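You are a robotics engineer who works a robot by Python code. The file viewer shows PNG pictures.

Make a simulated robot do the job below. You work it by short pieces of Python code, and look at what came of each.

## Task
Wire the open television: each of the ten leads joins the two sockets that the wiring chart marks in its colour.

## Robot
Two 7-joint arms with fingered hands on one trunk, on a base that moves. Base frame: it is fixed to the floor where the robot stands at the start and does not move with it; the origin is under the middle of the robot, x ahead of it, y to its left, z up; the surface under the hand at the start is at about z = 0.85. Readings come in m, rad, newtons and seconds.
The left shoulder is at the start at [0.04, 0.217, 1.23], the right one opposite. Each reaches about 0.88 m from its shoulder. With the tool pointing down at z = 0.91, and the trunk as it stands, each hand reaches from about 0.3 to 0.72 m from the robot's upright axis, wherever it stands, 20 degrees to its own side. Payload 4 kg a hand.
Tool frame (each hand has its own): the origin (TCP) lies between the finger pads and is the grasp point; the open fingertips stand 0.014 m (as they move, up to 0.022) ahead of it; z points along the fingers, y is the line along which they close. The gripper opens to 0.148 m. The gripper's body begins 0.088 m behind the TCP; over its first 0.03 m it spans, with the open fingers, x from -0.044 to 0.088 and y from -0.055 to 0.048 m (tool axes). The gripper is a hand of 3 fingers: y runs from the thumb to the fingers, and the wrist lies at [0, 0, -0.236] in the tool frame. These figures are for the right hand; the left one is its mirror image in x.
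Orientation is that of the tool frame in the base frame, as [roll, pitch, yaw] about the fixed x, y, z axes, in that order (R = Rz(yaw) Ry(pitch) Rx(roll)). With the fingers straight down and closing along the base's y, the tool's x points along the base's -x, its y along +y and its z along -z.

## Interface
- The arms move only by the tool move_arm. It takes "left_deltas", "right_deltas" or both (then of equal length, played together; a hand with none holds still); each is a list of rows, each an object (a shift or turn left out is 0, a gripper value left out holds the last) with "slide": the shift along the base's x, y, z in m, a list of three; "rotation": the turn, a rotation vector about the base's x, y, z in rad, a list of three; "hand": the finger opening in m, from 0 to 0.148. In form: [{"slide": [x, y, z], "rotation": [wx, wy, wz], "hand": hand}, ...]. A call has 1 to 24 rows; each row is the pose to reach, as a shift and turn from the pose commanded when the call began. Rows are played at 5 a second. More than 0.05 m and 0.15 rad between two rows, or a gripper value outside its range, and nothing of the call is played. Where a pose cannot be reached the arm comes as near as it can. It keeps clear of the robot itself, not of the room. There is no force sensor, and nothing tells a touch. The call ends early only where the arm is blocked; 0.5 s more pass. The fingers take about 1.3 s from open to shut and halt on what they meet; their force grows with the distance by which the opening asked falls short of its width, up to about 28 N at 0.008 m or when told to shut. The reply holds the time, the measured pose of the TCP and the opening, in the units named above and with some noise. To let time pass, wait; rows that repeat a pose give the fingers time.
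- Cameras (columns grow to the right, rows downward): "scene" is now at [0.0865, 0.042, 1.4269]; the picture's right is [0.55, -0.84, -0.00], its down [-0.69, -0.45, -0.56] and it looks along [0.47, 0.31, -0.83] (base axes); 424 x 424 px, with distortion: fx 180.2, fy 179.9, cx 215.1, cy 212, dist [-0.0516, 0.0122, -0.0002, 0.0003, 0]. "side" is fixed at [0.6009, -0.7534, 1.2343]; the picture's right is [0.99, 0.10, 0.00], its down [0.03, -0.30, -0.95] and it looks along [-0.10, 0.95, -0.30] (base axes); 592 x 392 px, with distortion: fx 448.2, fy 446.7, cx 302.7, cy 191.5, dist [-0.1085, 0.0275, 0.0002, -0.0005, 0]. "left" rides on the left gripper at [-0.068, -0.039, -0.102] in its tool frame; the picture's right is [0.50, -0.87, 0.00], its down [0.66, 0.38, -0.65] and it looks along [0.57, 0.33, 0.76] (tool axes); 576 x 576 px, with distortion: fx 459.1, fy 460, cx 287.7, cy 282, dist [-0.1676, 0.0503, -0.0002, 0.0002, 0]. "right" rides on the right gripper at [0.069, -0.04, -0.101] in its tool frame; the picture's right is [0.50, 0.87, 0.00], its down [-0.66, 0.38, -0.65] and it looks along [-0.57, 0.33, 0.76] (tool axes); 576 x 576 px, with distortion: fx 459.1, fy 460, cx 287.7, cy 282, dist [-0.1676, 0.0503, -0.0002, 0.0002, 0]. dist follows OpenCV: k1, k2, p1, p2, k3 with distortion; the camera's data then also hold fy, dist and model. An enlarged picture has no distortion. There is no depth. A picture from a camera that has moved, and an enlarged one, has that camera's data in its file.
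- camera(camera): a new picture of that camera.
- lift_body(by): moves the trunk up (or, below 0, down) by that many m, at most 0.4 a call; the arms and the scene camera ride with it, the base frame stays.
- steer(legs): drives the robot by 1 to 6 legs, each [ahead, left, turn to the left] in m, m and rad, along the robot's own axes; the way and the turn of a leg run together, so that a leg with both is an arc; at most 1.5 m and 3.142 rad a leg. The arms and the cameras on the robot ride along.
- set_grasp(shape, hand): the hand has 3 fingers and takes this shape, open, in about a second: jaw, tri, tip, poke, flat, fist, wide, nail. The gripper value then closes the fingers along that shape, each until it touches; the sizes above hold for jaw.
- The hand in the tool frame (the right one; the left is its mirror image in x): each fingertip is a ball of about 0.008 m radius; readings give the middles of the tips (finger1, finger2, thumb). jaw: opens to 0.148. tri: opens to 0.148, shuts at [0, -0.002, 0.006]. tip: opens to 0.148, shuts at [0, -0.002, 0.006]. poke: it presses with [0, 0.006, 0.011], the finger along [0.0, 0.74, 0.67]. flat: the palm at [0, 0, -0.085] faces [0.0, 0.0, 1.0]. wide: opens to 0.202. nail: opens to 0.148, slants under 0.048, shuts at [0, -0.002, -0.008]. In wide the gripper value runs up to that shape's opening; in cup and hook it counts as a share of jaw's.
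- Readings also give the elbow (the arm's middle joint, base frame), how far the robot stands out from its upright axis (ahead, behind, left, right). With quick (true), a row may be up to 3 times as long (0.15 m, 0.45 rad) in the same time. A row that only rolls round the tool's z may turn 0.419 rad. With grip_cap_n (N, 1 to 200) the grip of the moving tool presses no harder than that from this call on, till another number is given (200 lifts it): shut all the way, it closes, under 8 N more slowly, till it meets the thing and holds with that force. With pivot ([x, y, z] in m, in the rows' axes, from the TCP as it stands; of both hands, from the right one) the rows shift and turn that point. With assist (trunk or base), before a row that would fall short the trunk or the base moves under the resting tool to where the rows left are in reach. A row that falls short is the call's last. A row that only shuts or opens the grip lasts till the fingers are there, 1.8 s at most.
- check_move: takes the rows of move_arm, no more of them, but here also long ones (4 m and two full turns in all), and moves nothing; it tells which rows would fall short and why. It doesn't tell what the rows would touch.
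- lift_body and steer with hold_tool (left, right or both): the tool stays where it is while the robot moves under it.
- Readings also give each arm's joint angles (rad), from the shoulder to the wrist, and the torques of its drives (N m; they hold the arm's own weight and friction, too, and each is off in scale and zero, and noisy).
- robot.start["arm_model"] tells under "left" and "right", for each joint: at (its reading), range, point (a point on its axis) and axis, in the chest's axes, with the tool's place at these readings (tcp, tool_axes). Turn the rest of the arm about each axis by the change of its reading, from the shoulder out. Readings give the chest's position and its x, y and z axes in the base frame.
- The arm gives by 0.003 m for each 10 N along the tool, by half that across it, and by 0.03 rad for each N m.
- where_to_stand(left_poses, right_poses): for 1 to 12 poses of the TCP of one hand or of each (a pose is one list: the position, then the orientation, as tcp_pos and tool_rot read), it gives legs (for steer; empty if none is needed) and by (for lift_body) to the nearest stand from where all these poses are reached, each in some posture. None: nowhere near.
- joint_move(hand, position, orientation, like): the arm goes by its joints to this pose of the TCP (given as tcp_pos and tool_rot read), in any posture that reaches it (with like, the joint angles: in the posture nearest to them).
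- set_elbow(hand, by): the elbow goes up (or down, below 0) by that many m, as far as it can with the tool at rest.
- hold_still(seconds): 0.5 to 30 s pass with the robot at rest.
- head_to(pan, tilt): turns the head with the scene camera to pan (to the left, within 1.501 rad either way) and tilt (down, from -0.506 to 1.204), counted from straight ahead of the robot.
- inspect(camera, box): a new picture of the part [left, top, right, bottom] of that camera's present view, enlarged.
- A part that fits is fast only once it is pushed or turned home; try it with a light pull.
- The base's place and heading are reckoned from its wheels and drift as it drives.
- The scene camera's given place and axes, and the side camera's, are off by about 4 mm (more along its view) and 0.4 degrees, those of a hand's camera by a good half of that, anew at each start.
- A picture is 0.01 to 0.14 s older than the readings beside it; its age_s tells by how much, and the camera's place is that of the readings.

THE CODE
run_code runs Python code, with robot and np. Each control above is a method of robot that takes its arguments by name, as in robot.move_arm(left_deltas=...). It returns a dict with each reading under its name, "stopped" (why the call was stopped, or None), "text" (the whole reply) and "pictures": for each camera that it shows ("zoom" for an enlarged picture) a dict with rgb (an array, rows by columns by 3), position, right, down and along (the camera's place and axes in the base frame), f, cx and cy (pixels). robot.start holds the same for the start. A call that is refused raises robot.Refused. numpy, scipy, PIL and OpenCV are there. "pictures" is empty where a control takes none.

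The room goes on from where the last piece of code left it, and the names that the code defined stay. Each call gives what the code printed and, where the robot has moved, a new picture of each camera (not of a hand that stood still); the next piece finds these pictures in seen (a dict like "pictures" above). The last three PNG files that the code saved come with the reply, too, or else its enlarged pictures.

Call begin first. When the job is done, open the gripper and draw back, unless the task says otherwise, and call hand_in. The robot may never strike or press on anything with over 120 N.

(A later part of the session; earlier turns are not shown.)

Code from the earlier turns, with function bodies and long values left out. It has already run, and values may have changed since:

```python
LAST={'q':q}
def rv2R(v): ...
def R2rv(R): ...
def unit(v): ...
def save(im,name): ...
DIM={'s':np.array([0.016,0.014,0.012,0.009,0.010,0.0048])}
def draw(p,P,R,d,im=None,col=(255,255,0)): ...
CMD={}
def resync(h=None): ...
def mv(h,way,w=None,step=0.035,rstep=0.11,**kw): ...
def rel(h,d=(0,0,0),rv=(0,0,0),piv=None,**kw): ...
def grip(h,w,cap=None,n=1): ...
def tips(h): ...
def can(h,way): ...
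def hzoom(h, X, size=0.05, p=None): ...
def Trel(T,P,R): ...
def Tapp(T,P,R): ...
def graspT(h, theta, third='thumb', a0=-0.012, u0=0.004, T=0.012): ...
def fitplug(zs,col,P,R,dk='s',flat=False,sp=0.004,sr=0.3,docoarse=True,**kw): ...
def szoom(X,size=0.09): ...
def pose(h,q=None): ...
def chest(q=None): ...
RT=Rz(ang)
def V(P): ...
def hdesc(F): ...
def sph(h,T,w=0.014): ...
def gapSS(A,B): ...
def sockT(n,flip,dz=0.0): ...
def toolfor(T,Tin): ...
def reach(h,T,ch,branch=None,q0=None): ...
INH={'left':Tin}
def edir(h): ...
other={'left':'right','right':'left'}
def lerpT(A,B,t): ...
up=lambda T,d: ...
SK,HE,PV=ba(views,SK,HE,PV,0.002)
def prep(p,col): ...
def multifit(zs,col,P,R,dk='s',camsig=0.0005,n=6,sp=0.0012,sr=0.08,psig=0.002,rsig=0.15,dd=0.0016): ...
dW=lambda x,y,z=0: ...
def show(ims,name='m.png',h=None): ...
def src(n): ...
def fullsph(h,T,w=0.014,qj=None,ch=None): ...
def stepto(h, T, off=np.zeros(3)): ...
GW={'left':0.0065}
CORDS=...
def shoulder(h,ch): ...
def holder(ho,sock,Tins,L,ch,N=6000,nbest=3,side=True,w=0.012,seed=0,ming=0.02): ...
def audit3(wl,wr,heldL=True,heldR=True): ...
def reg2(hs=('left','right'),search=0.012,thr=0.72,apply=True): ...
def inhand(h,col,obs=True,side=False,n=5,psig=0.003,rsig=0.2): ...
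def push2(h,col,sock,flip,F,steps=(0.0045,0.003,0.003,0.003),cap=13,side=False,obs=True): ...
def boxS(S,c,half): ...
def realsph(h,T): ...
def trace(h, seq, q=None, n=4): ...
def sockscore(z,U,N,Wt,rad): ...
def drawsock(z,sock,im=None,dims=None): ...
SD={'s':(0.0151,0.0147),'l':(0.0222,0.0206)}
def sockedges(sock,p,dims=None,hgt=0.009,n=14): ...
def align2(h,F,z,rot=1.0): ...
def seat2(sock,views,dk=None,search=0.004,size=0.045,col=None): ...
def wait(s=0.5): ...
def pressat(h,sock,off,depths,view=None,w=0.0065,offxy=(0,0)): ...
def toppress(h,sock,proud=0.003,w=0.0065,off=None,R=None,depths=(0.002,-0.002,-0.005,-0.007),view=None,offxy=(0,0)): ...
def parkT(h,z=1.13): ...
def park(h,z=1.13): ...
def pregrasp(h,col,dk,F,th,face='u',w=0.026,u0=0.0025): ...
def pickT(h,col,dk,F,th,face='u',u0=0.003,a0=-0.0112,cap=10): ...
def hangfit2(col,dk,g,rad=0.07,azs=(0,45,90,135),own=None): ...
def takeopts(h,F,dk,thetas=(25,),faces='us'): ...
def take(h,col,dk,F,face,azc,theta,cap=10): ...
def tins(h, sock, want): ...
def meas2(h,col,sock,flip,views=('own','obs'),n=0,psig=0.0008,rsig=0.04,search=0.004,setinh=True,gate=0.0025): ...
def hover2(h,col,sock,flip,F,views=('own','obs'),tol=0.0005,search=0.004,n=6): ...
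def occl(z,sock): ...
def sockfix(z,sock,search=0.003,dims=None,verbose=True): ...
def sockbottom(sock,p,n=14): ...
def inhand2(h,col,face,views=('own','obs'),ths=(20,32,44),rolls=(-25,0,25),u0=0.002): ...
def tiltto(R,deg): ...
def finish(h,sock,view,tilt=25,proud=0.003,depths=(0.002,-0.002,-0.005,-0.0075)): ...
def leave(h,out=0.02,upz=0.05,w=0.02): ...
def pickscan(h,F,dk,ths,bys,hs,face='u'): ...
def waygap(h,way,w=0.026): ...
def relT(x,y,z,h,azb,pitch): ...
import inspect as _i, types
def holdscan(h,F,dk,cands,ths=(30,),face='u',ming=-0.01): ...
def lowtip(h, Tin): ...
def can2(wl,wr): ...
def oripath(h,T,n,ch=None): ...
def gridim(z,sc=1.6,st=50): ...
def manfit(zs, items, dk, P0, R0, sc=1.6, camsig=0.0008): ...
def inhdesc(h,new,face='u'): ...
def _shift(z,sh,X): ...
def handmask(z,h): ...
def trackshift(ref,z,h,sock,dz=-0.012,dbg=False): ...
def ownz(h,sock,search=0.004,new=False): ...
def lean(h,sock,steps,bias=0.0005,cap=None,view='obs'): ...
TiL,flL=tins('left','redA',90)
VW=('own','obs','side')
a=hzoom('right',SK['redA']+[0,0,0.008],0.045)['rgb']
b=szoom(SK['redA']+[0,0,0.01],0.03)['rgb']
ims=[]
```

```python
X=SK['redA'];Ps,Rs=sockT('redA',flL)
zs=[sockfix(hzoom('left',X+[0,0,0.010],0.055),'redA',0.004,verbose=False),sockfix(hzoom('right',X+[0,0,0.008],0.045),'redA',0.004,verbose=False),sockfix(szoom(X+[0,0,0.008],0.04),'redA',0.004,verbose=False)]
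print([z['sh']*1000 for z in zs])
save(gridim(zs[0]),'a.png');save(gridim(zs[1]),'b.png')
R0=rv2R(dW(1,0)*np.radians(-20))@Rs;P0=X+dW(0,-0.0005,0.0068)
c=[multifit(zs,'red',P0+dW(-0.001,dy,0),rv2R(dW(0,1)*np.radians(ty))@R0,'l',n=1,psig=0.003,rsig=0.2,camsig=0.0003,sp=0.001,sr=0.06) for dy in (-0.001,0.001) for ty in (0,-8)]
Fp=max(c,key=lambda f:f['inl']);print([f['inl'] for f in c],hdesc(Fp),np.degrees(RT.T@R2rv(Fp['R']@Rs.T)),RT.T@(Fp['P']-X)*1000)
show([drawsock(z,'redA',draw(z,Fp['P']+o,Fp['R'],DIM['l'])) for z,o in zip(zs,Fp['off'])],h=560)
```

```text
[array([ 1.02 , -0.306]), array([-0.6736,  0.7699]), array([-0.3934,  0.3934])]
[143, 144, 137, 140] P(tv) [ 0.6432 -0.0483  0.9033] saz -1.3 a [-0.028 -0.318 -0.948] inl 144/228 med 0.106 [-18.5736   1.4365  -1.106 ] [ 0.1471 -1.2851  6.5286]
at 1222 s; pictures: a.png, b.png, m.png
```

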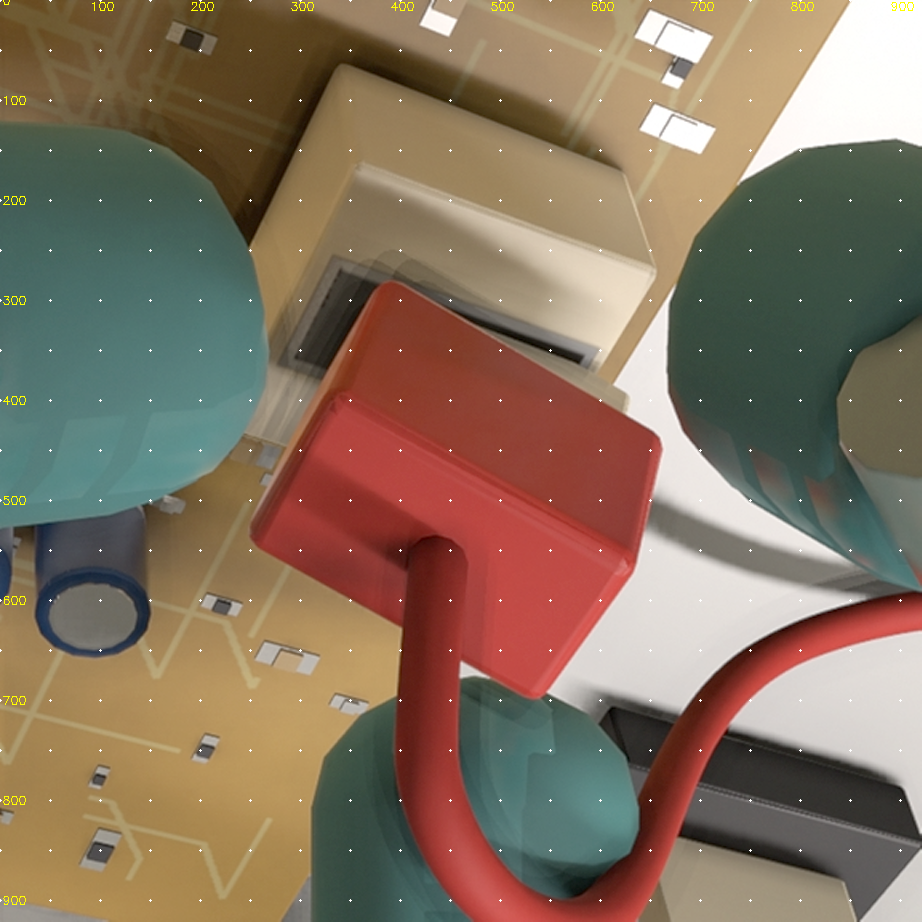

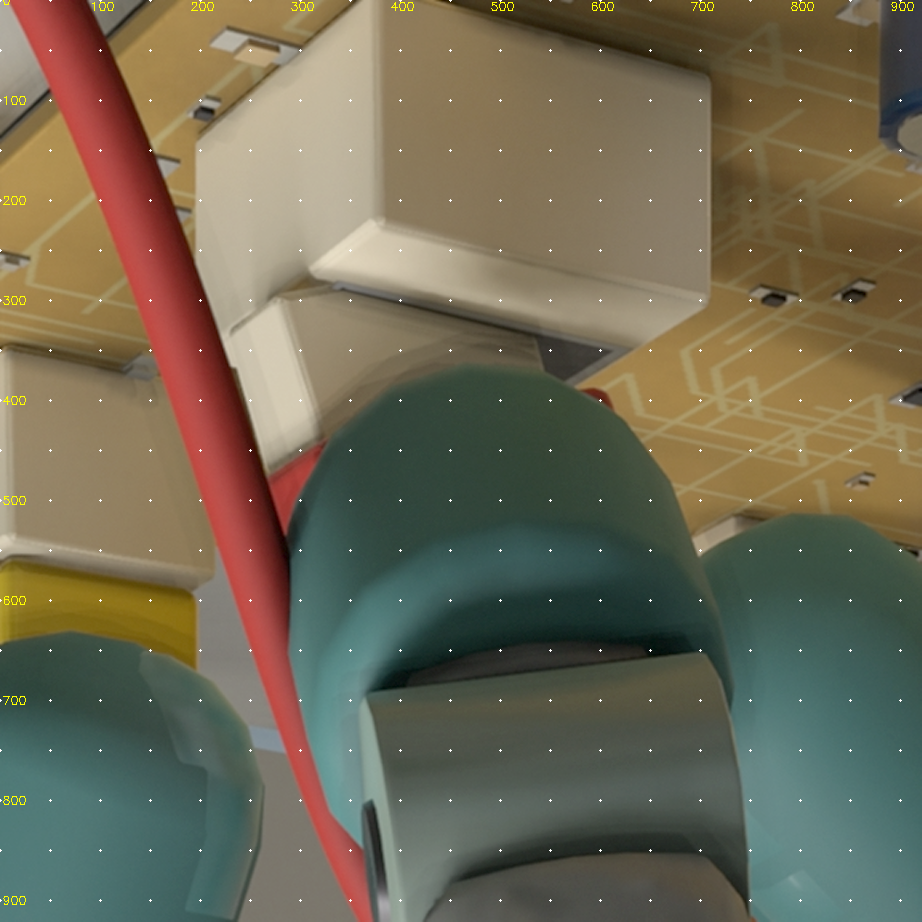

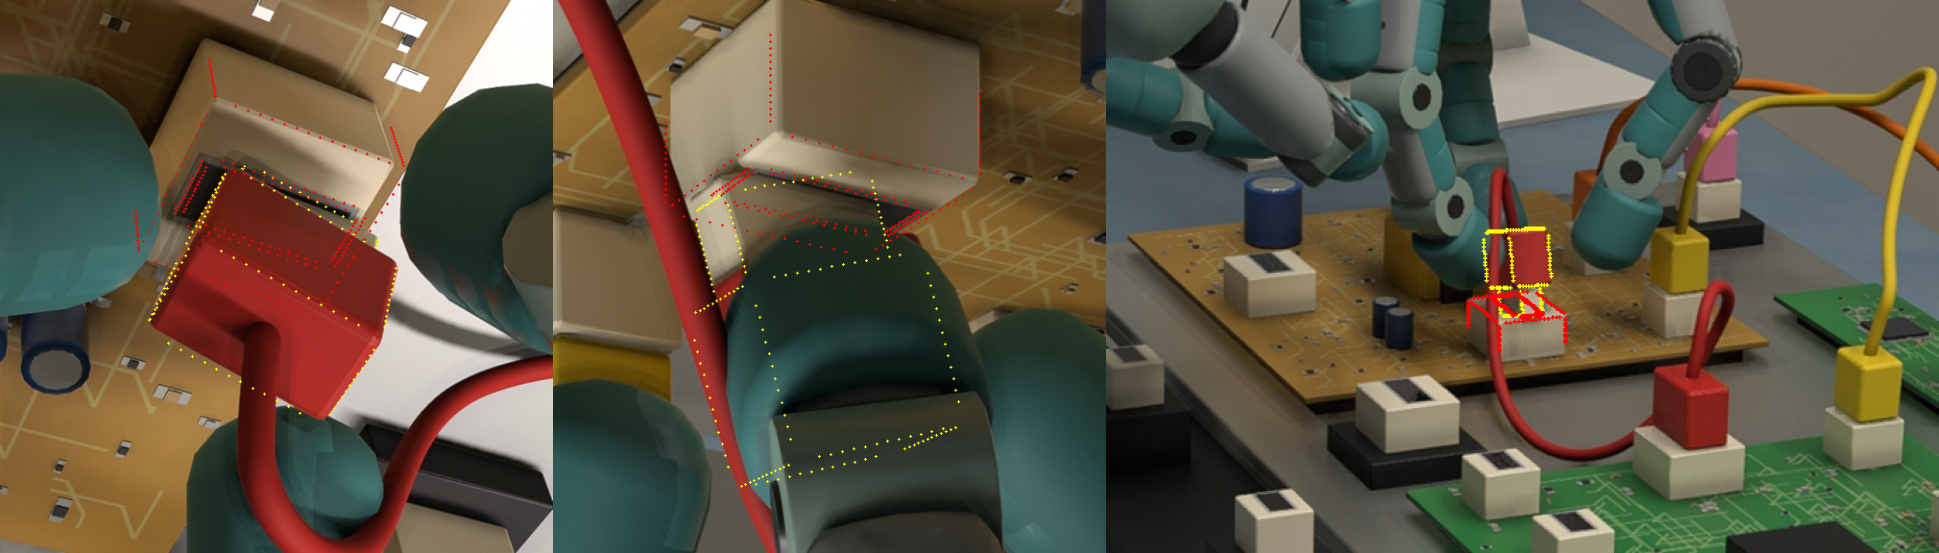

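```python
def lean(h,sock,steps,bias=0.0,cap=None,view='obs'):
    ims=[];e=-unit((CMD[h][1]@edir(h))*[1,1,0]);e=dW(0,np.sign(e@dW(0,1))) if abs(e@dW(0,1))>0.7 else dW(np.sign(e@dW(1,0)),0)
    if cap:grip(h,GW[h],cap=cap)
    for s in steps:
        mv(h,[(CMD[h][0]-[0,0,s]+e*bias,CMD[h][1])],verbose=False,blend=0);wait(0.5);P=pose(h)[0];Ti=toolfor(sockT(sock,0),INH[h])
        print('tool above seat %.1f true lag %.1f lat'%((P[2]-Ti[0][2])*1000,(P[2]-CMD[h][0][2])*1000),(RT.T@(P-CMD[h][0])*1000)[:2].round(1),tips(h).ravel()[[0,1,2]]*1000)
        ims.append(hzoom(other[h],SK[sock]+[0,0,0.006],0.04)['rgb'] if view=='obs' else szoom(SK[sock]+[0,0,0.006],0.03)['rgb'][:,100:492])
    return ims
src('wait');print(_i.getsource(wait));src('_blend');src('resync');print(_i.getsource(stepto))
G=graspT('left',-4,'f1',a0=-0.0105,u0=0.003,T=0.0118)
z=zs[0];dtool=-(z['right']*z['sh'][0]+z['down']*z['sh'][1])
Tg=Tapp((Fp['P']-dtool,Fp['R']),*G);print(V(Tg[0]),V(Tg[1][:,2]),RT.T@(Tg[0]-pose('left')[0])*1000,np.degrees(R2rv(Tg[1]@pose('left')[1].T)))
```

```text
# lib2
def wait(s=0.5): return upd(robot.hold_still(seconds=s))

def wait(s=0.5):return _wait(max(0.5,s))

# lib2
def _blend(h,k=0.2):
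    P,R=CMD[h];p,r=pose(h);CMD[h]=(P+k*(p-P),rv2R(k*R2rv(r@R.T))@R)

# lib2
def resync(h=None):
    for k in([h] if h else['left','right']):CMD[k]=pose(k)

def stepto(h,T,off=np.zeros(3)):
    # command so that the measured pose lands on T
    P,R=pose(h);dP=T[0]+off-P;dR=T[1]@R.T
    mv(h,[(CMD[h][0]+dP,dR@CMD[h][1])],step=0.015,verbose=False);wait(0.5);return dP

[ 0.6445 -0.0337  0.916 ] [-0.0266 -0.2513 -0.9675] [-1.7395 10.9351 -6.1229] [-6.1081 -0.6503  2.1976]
at 1222 s; pictures: none, as the robot has not moved
```

```python
stepto('left',(Tg[0]+dW(0,-0.005,0.004),Tg[1]));grip('left',0.0225,cap=5);wait(0.6)
stepto('left',Tg);print((pose('left')[0]-Tg[0])*1000)
z=hzoom('left',Fp['P'],0.05);prep(z,'red')
f=fitplug([z],'red',Fp['P']-dtool,Fp['R'],'l',sp=0.001,sr=0.04,prior=lambda P,R:np.r_[(P-Fp['P']+dtool)/0.002,R2rv(R@Fp['R'].T)/0.1],camsig=1e-5)
cur=Trel(z['tool'],f['P'],f['R']);print(f['inl'],lowtip('left',cur).tolist())
show([draw(z,f['P'],f['R'],DIM['l']),hzoom('right',X+[0,0,0.008],0.05)['rgb'],szoom(X+[0,0,0.01],0.03)['rgb']],h=560)
```

```text
[-2.2602 -0.1224  1.1229]
29 [[-16.4, 26.5, 0.9], [-6.3, 2.5, -16.6], [-13.9, 0.4, 15.4]]
at 1226 s; pictures: scene, left, side, m.png
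```

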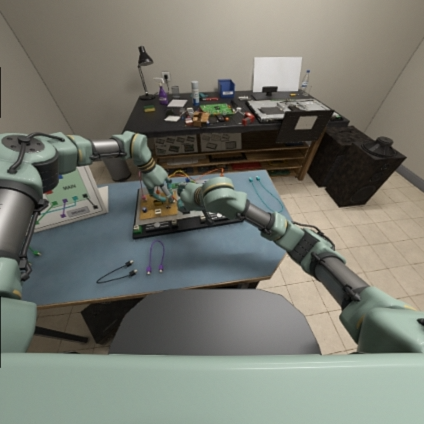

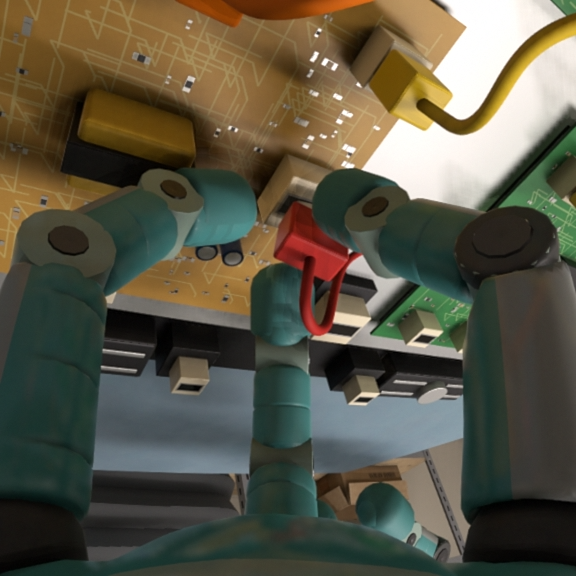

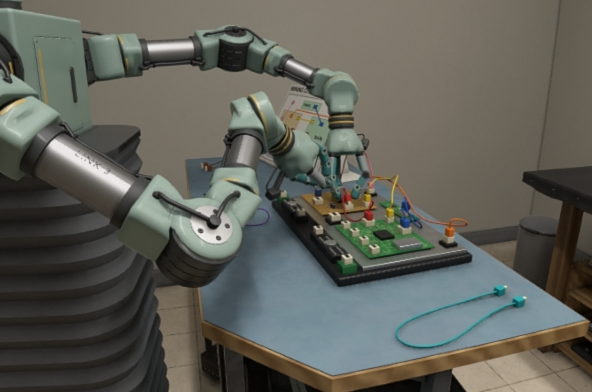

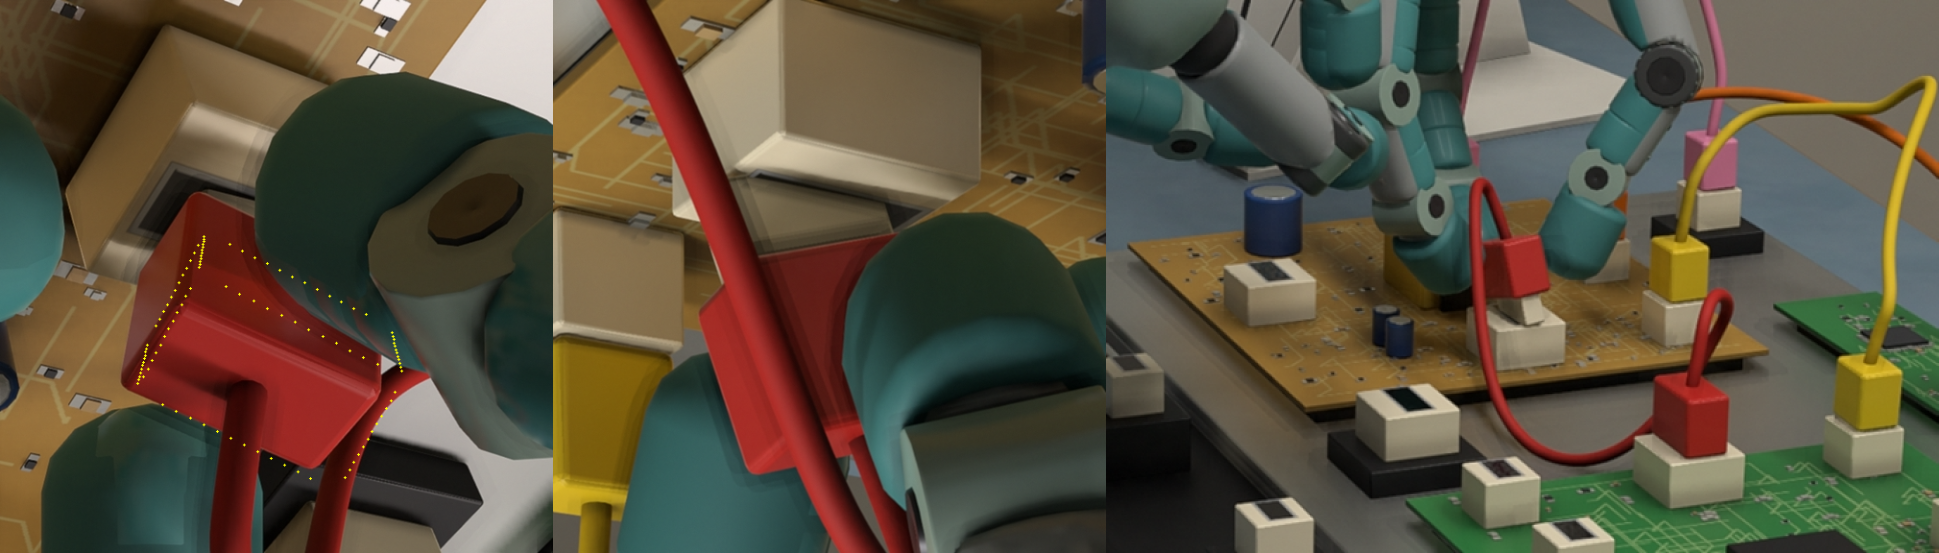

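```python
rel('left',dW(0.001,0.0005,-0.0005),verbose=False)
GW['left']=0.005;grip('left',0.005,cap=4);wait(1.2);grip('left',0.005,cap=8);wait(0.8);print(tips('left').ravel()*1000,LAST['q']['left_width'])
C=X+dW(0,0.001,0.011)
za=hzoom('left',C,0.046);zb=hzoom('right',C,0.04)
save(gridim(za),'a.png');save(gridim(zb),'b.png');show([szoom(X+[0,0,0.01],0.03)['rgb']],h=500)
```

```text
[ -7.3   3.8   3.2  11.6   7.4   4.7  -0.2 -12.6   6. ] 0.0107
at 1231 s; pictures: scene, left, side, a.png, b.png, m.png
```

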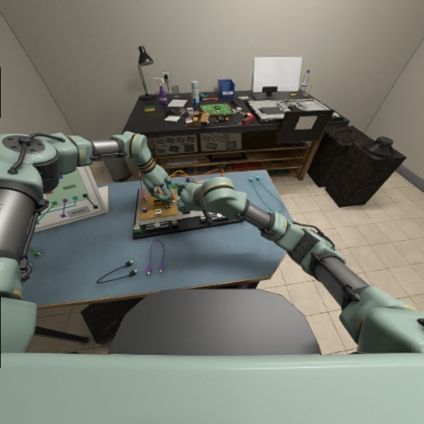

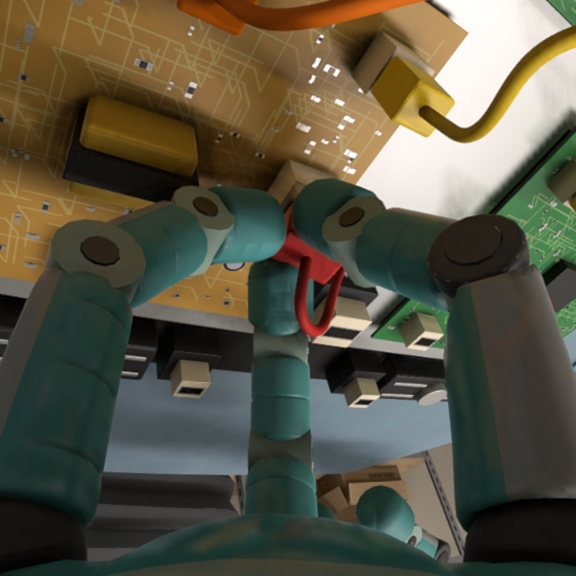

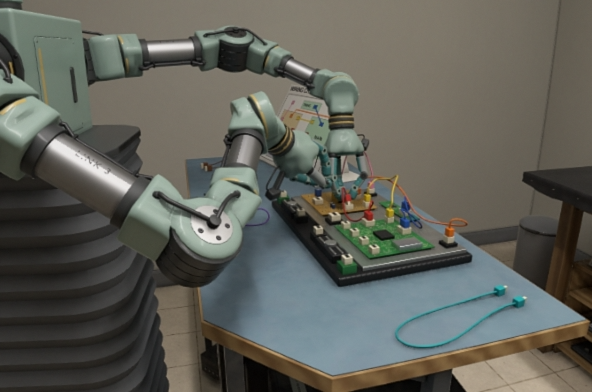

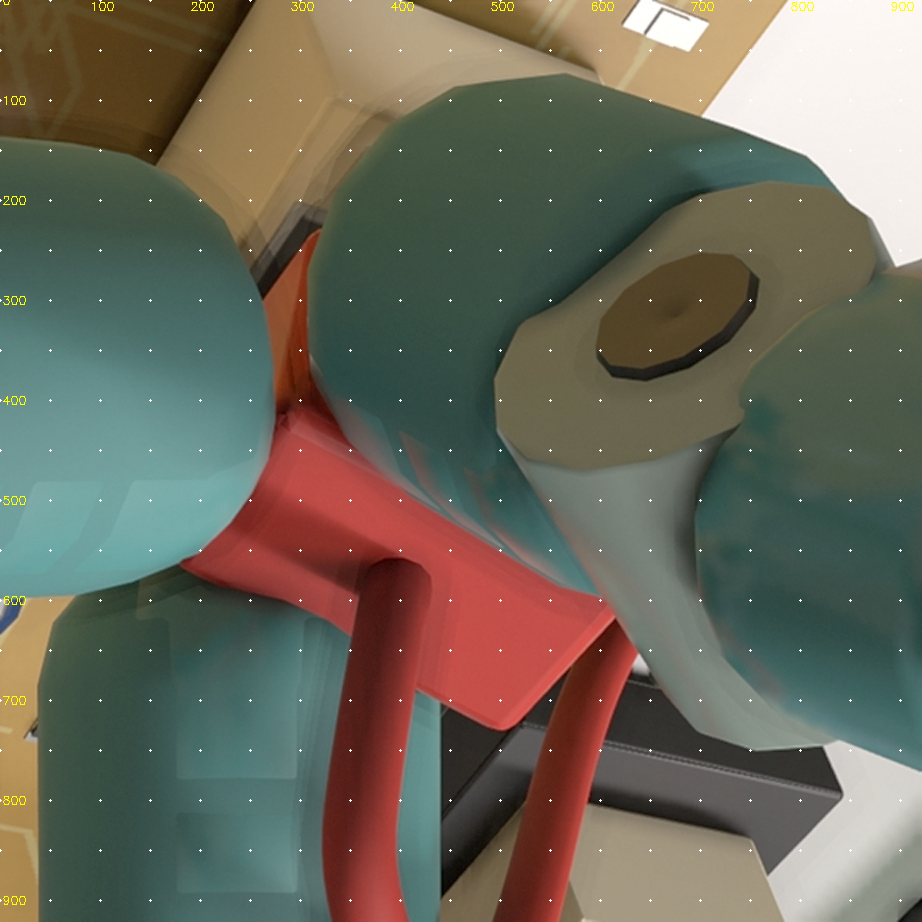

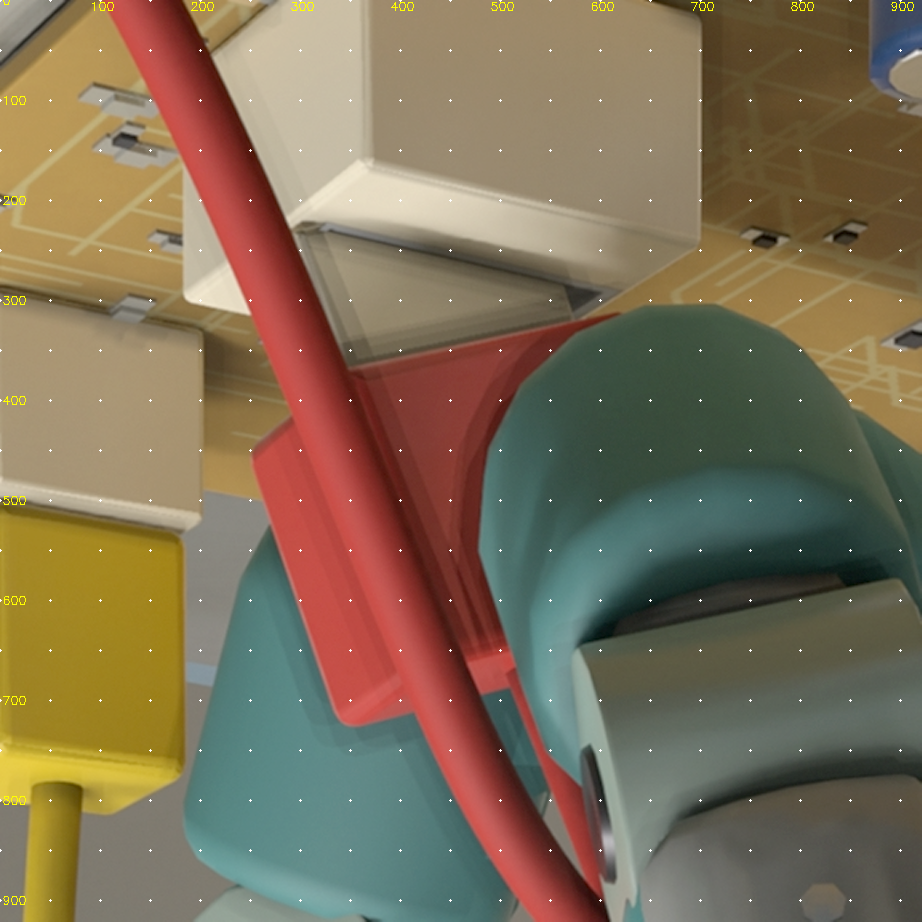

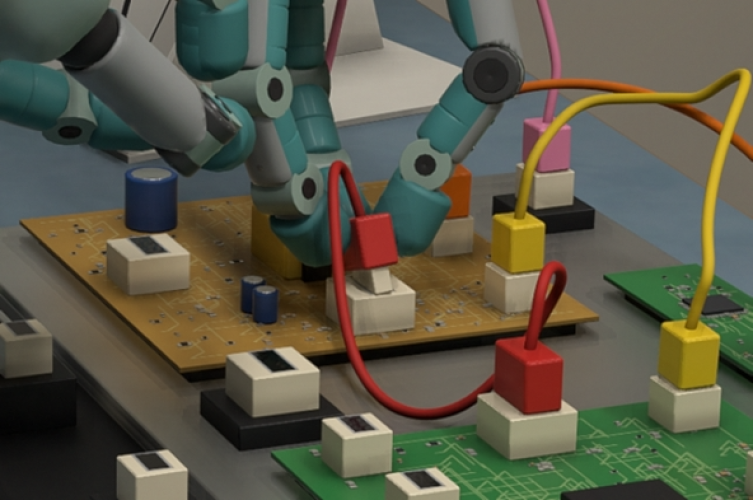

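```python
Fm=manfit([za,zb],[[('b-++',(285,412)),('b-+-',(178,566)),('b---',(503,732)),('b--*',(612,617)),('b+++',(318,226)),('b++*',(265,295))],
 [('b+--',(358,372)),('b+*-',(615,314)),('b+-+',(250,455)),('b--+',(345,726)),('b---',(478,655)),('t*+-',(570,305)),('b-*+',(505,688))]],'l',Fp['P'],Fp['R'])
new=Trel(za['tool'],Fm['P']+Fm['offp'][0],Fm['R']);inhdesc('left',new);print(lowtip('left',new),np.degrees(RT.T@R2rv(Fm['R']@Rs.T)))
INH['left']=new;TiL,flL=tins('left','redA',90) if False else (toolfor(sockT('redA',flL),new),flL)
print(V(TiL[1][:,2]),reach('left',TiL,chest()),gapSS(fullsph('left',TiL),fullsph('right',CMD['right'])),{k:round(gapSS(sph('left',TiL,0.012),v),3) for k,v in CORDS.items()})
T1=(CMD['left'][0]+dW(0,0.002,0.011),CMD['left'][1]);way=[T1,lerpT(T1,up(TiL,0.019),0.5),up(TiL,0.019)]
print(can('left',way+[up(TiL,-0.003)]));show(Fm['ims'],h=560)
```

```text
res mm [[0.0, 0.0], [-0.4, -0.0], [-0.1, 0.1], [0.1], [0.3, -0.2], [-0.3], [-0.4, -0.2], [-0.1], [0.2, -0.2], [0.1, 0.1], [-1.8, 0.2], [-0.2], [-0.0]] off [[-0.5, -0.6, -0.6], [1.3, 1.5, -0.6]]
vs nominal30: dP(a,u,s) [-0.4  2.3 -0.4] dR [ -2.   -6.1 -34.7] theta 8
[[-15.2  16.6   1.4]
 [-13.9   2.2 -11.4]
 [-10.    2.5  11.6]] [-19.5684  -4.69    -0.1203]
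[-0.1097  0.0824 -0.9905] (np.float64(0.3727148648285299), array([ 1.6248,  0.1777, -2.1929,  0.6877, -1.5427,  1.6483, -0.4193])) 0.0305404915307515 {'yellow': np.float64(0.001), 'blue': np.float64(0.077), 'pink': np.float64(0.046), 'orange': np.float64(0.042), 'red': np.float64(-0.002)}
(True, 'every row is in reach')
at 1231 s; pictures: scene, side, m.png
```

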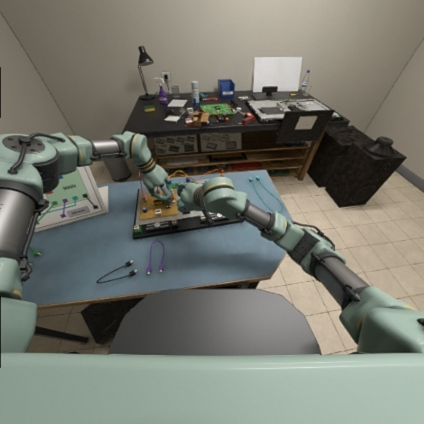

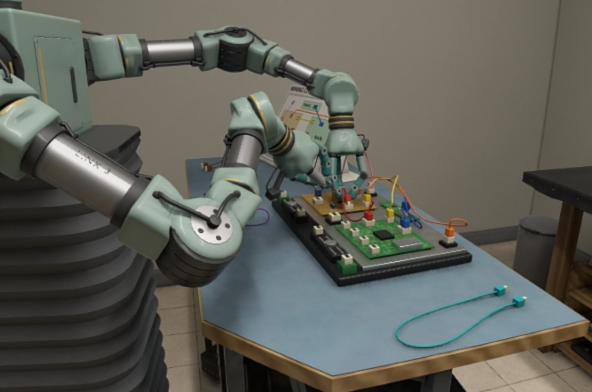

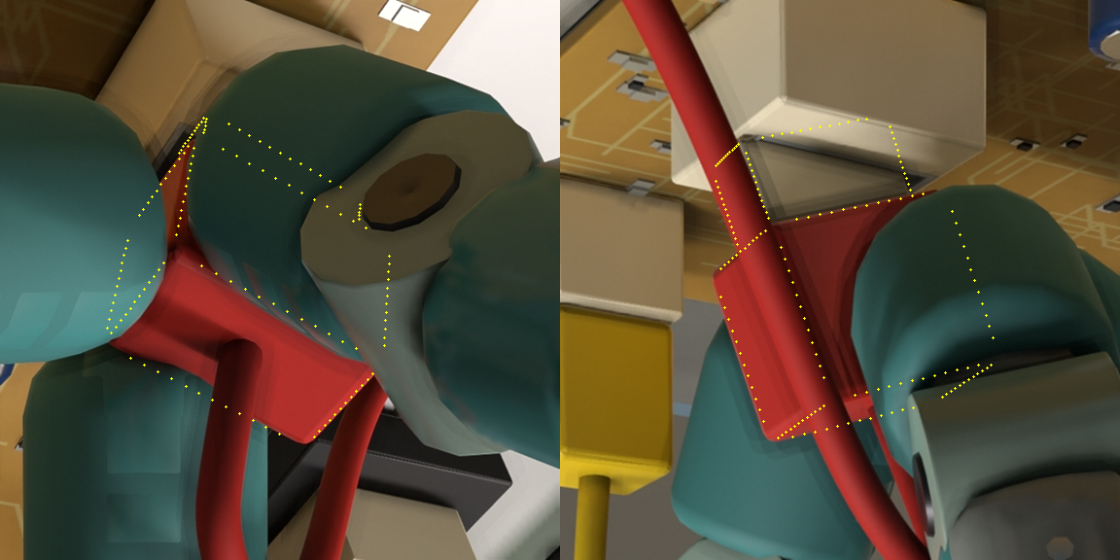

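```python
mv('left',way,step=0.004,rstep=0.05);wait(0.6)
C=Tapp(pose('left'),*INH['left']);C=C[0]-0.004*C[1][:,0]
SD['l']=(0.0217,0.0202)
F=meas2('left','red','redA',flL,VW,new=True,gate=0.004,psig=0.0015,rsig=0.08,n=2);show(F['ims'],h=560)
```

```text
left at [0.6039 0.2309 0.9328] err mm [ 2.1 -2.7 -0.6] deg [-0.   0.1 -0.1] w 0.0107
tip-slot [-0.5 -3.5  9.6] rot [ 0.7  1.8 -0.5] inl 143/210 cam [[-0.8, 2.1], [-0.4, 1.0], [-0.4, 0.4]] vs hand [ 0.3 -0.6 -0. ] [ 0.8  1.6 -0.6]
at 1235 s; pictures: scene, left, side, m.png
```

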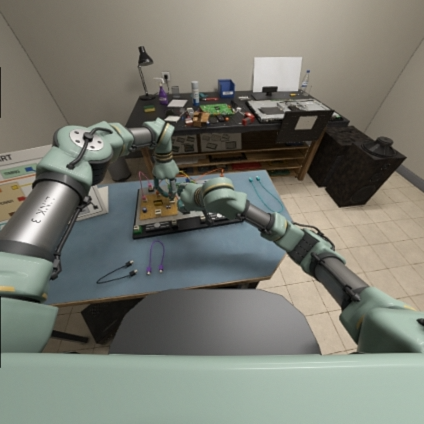

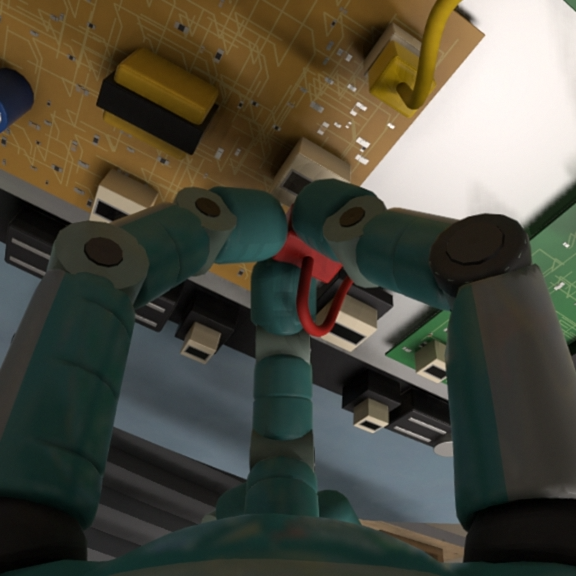

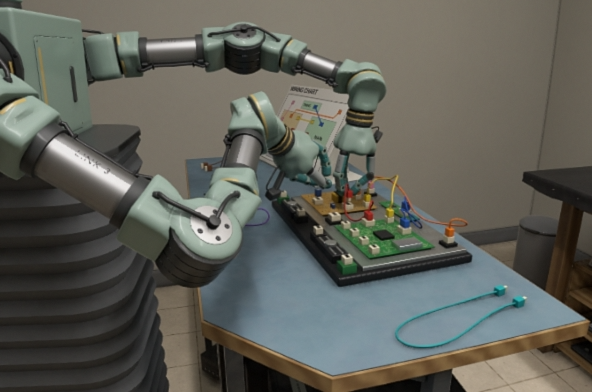

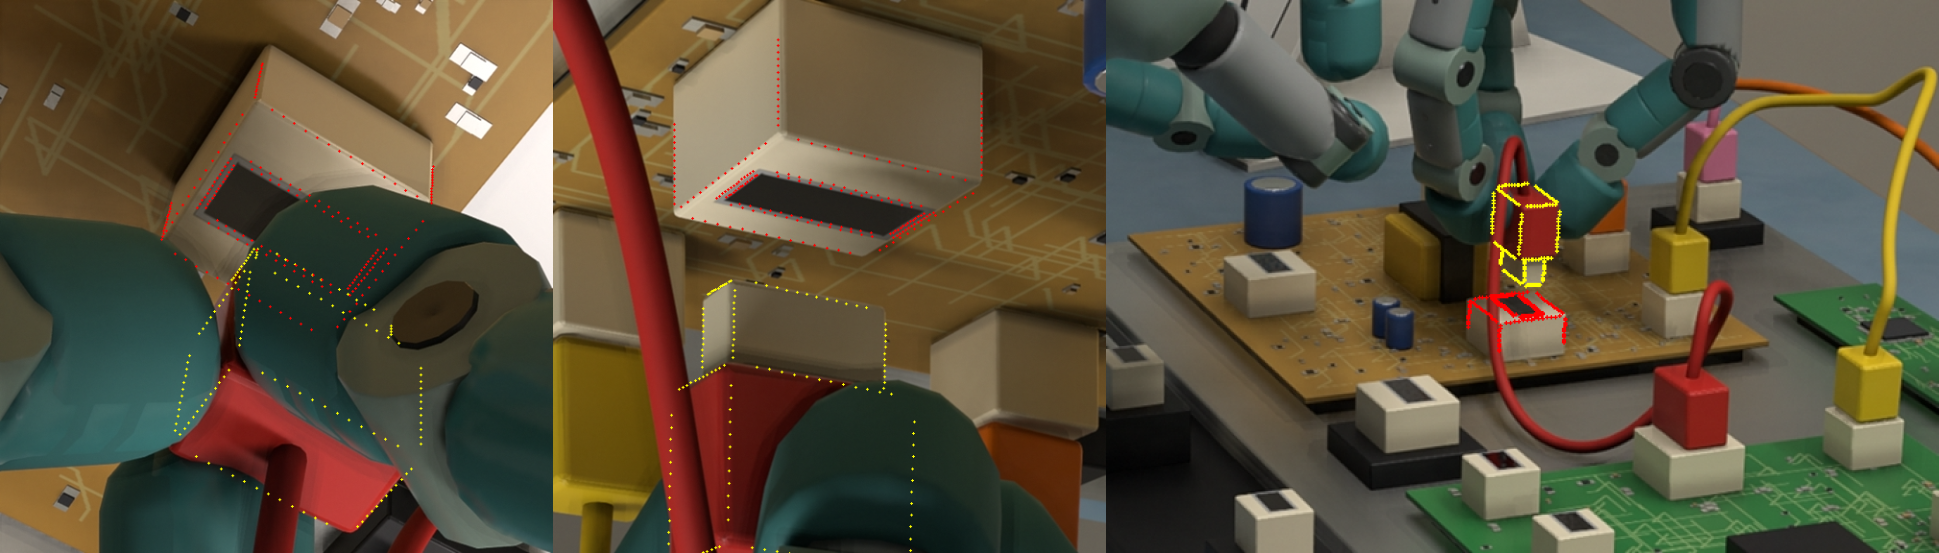

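```python
def hover3(h,col,sock,flip,F,views,off=(0,0),tol=0.00035,n=6,zlow=0.0015):
    for k in range(n):
        e=F['e']-dW(*off);lat=np.linalg.norm(e[:2]);rot=np.linalg.norm(F['rv'])
        if k and lat<tol+0.00006*k and 0.0003<e[2]<zlow+0.001:F['ok']=True;return F
        z=0.005 if (lat>0.002 and e[2]>0.004) else zlow+(0.0007 if lat>0.0012 else 0)
        G=dict(F);G['e']=e*([0.8,0.8,1] if lat<0.0015 else 1)
        align2(h,G,z,rot=(0.8 if rot>0.025 else 0) if k==0 else (0.5 if rot>0.05 else 0))
        F=meas2(h,col,sock,flip,views,rsig=0.02)
        if F['inl']<45:break
    F['ok']=False;return F
F=hover3('left','red','redA',flL,F,VW,off=(0,0.0001));print(F['ok']);show(F['ims'],h=560)
```

```text
track n 60 [0.8 0.5] edge fix [ 0.3 -0.6] sc 13/20 tip-slot [-1.3  0.9  4.6] rot [-0.3  0.5  5.3] inl 149/228 cam [[1.0, 0.2], [-0.4, 0.9], [-0.4, 0.4]] vs hand [-0.1  0.   0.2] [-0.6  0.3  5.3]
   track n 74 [0.8 0.2] edge fix [ 0.2 -0.5] sc 10/20 tip-slot [0.5 0.5 2.3] rot [-0.4  0.8  0.3] inl 158/225 cam [[0.8, 0.2], [-0.2, 0.8], [-0.4, 0.4]] vs hand [-0.2 -0.1 -0.7] [-0.2  0.4 -2.4]
   track n 67 [0.7 0.4] edge fix [ 0.5 -0.9] sc 10/20 tip-slot [ 0.3 -0.3  1.6] rot [-0.3  1.   1.9] inl 166/228 cam [[0.7, 0.4], [-0.4, 1.0], [-0.4, 0.4]] vs hand [-0.1  0.   0.4] [0.2 0.1 1.7]
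True
at 1238 s; pictures: scene, left, side, m.png
```

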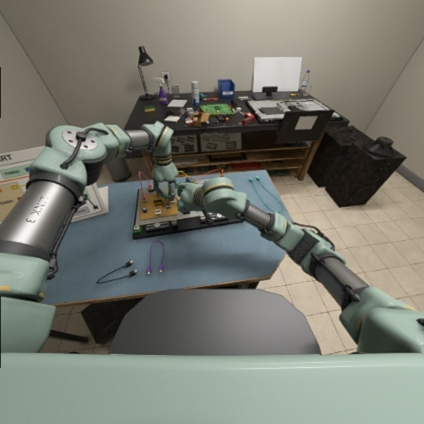

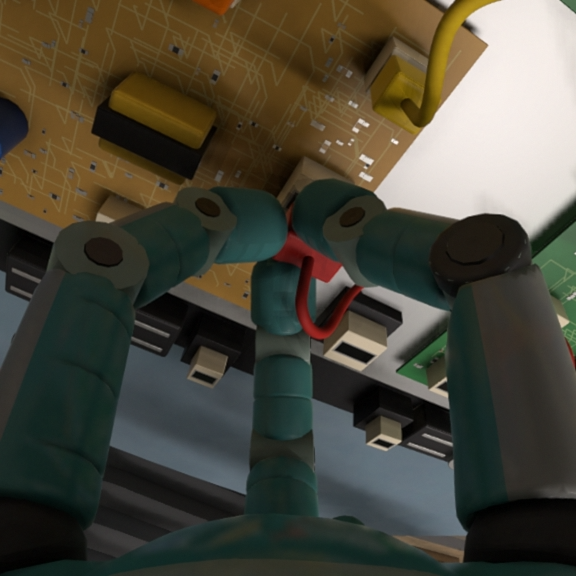

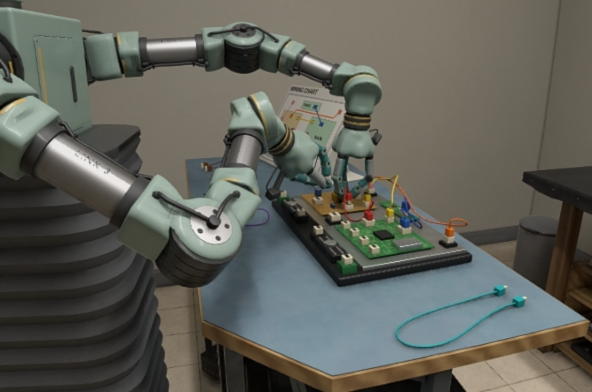

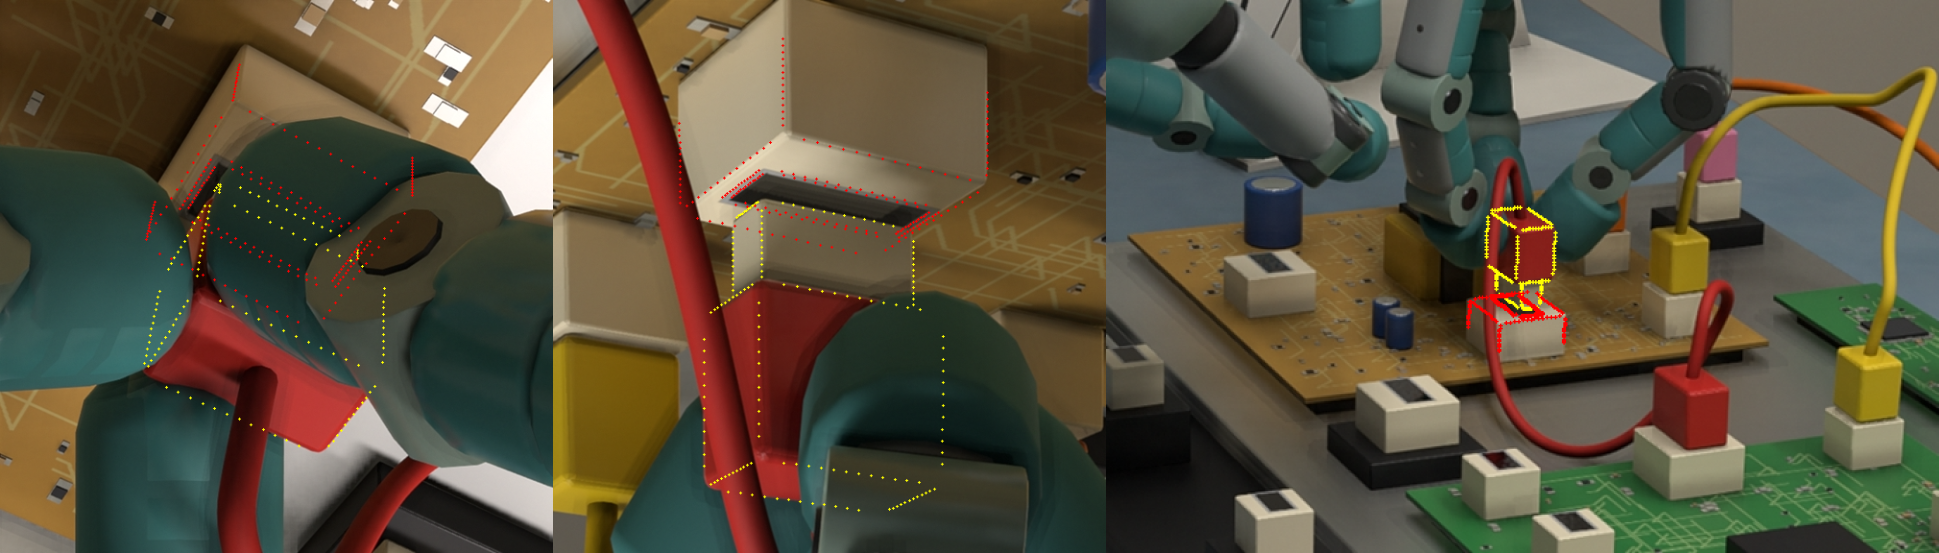

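```python
G=dict(F);G['e']=F['e']-dW(0,0.0001);G['rv']=np.radians(RT@np.array([0,0.6,1.6]));align2('left',G,0.001,rot=1.0)
F=meas2('left','red','redA',flL,VW,rsig=0.02);ims=[F['zs'][1]['rgb']]
if np.abs(F['e'][:2]).max()<0.0005:
    CMD['left']=pose('left');ims+=lean('left','redA',(0.002,0.002),cap=12)
show(ims,h=600)
```

```text
track n 79 [0.6 0.4] edge fix [ 0.  -0.4] sc 10/20 tip-slot [-1.2  0.5  0.8] rot [-0.2  1.4 -1.5] inl 140/218 cam [[0.6, 0.4], [-0.2, 0.8], [-0.4, 0.4]] vs hand [-0.7 -0.2 -1.2] [ 0.5  1.3 -1.9]
at 1240 s; pictures: scene, side, m.png
```

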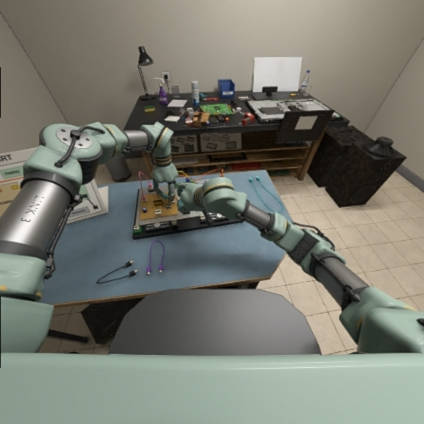

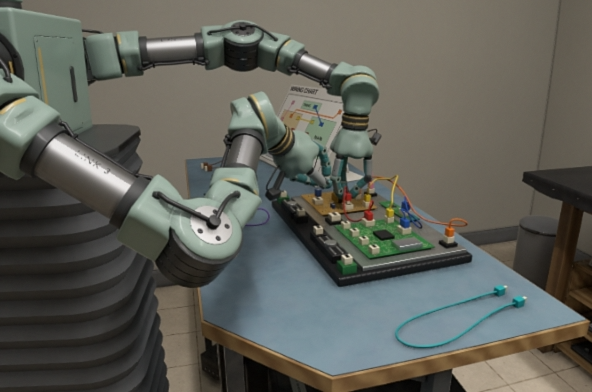

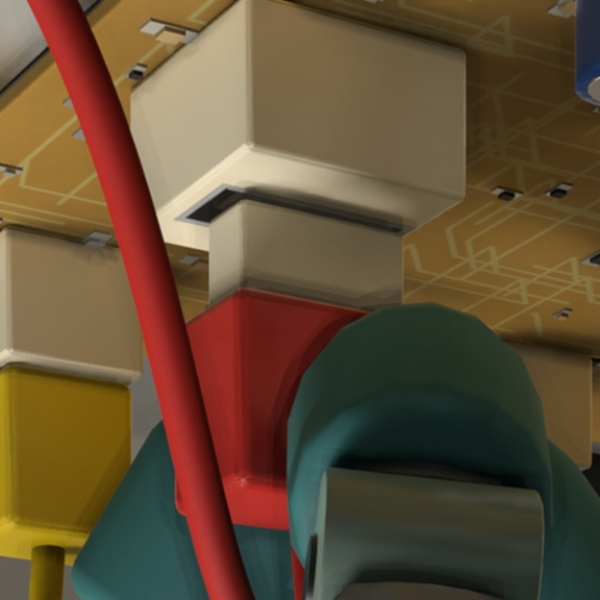

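```python
def settle(h,col,sock,flip,F,views,off=(0,0),tol=0.00045,z=0.0009,n=6):
    for k in range(n):
        e=F['e']-dW(*off)
        if np.linalg.norm(e[:2])<tol and e[2]<z+0.0009:return F,True
        G=dict(F);G['e']=e*[0.7,0.7,1];align2(h,G,z+0.0003,rot=0);F=meas2(h,col,sock,flip,views,rsig=0.02)
    return F,np.linalg.norm((F['e']-dW(*off))[:2])<tol
F,ok=settle('left','red','redA',flL,F,VW);ims=[F['zs'][1]['rgb']]
if ok:
    CMD['left']=pose('left');ims+=lean('left','redA',(0.002,0.002),cap=12)
show(ims,h=600)
```

```text
track n 74 [1.3 0.7] edge fix [ 0.  -0.2] sc 9/20 tip-slot [0.  0.8 1.1] rot [-0.1  1.3 -2.4] inl 134/221 cam [[1.3, 0.7], [-0.4, 0.9], [-0.4, 0.4]] vs hand [-0.   0.1 -0.2] [-0.1 -0.1 -0.9]
   track n 80 [1.3 0.6] edge fix [ 0.3 -0.9] sc 10/20 tip-slot [-0.1  0.1  1.5] rot [-0.4  1.7 -1. ] inl 155/229 cam [[1.3, 0.6], [-0.4, 0.9], [-0.4, 0.4]] vs hand [-0.2 -0.  -0. ] [-0.2  0.4  1.4]
tool above seat 7.3 true lag 0.6 lat [-0.2 -0.8] [-6.6  2.8  2.5]
tool above seat 5.5 true lag 0.8 lat [-0.3 -3. ] [-5.4  2.9  3.5]
at 1244 s; pictures: scene, side, m.png
```

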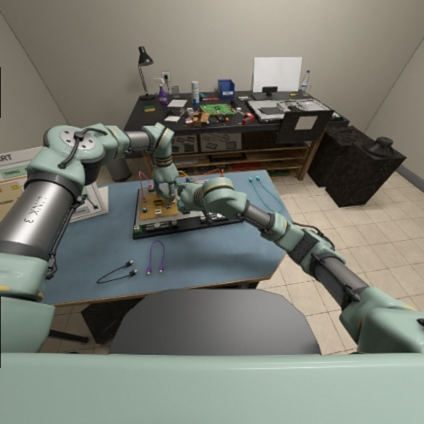

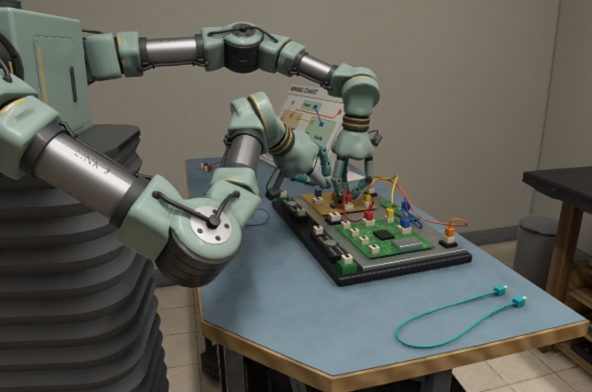

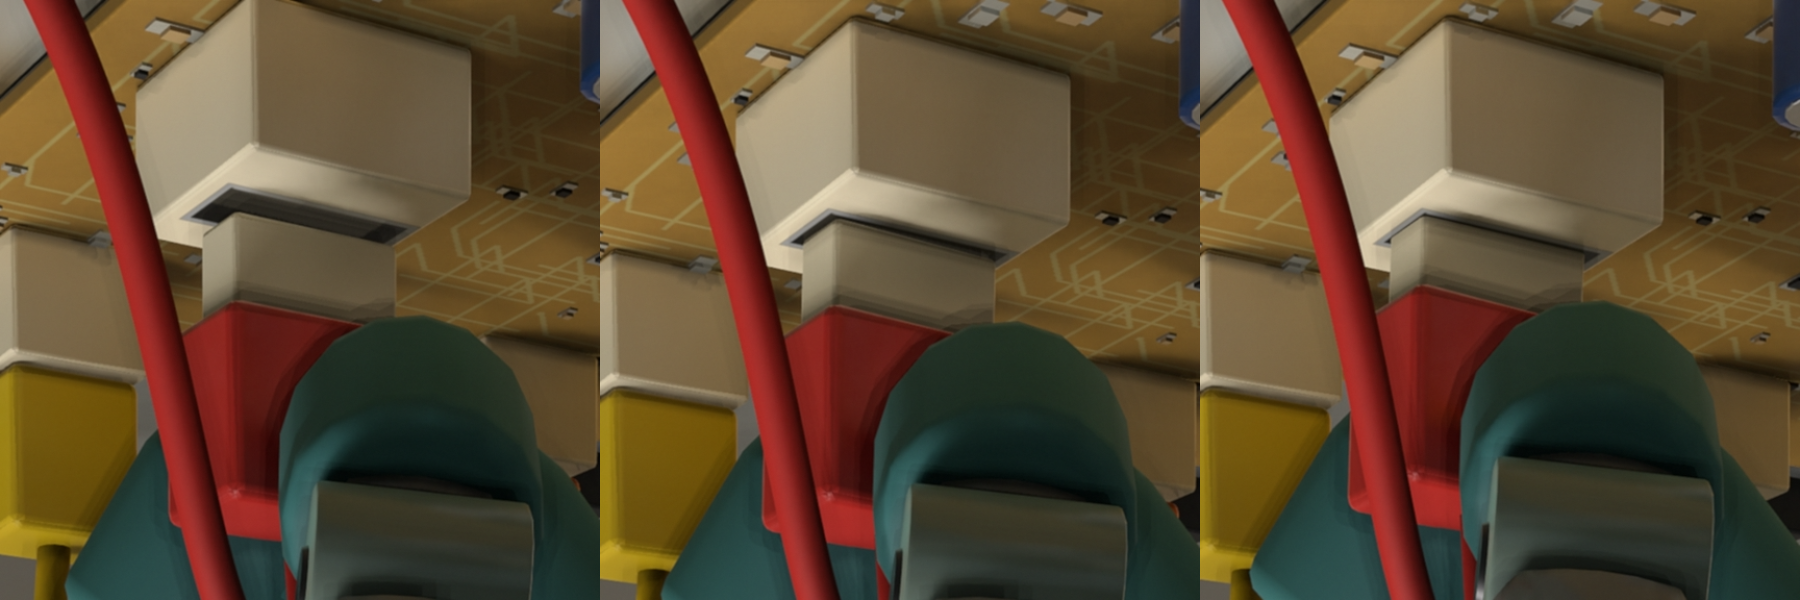

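```python
ims=lean('left','redA',(0.002,0.002,0.002));show(ims,h=600)
```

```text
tool above seat 6.2 true lag 3.5 lat [-0.6 -1.5] [-5.4  2.9  3.5]
tool above seat 3.3 true lag 2.6 lat [-0.3 -0.7] [-5.6  3.8  2.6]
tool above seat 2.3 true lag 3.6 lat [-0.6 -1.2] [-5.6  3.8  2.6]
at 1248 s; pictures: scene, side, m.png
```

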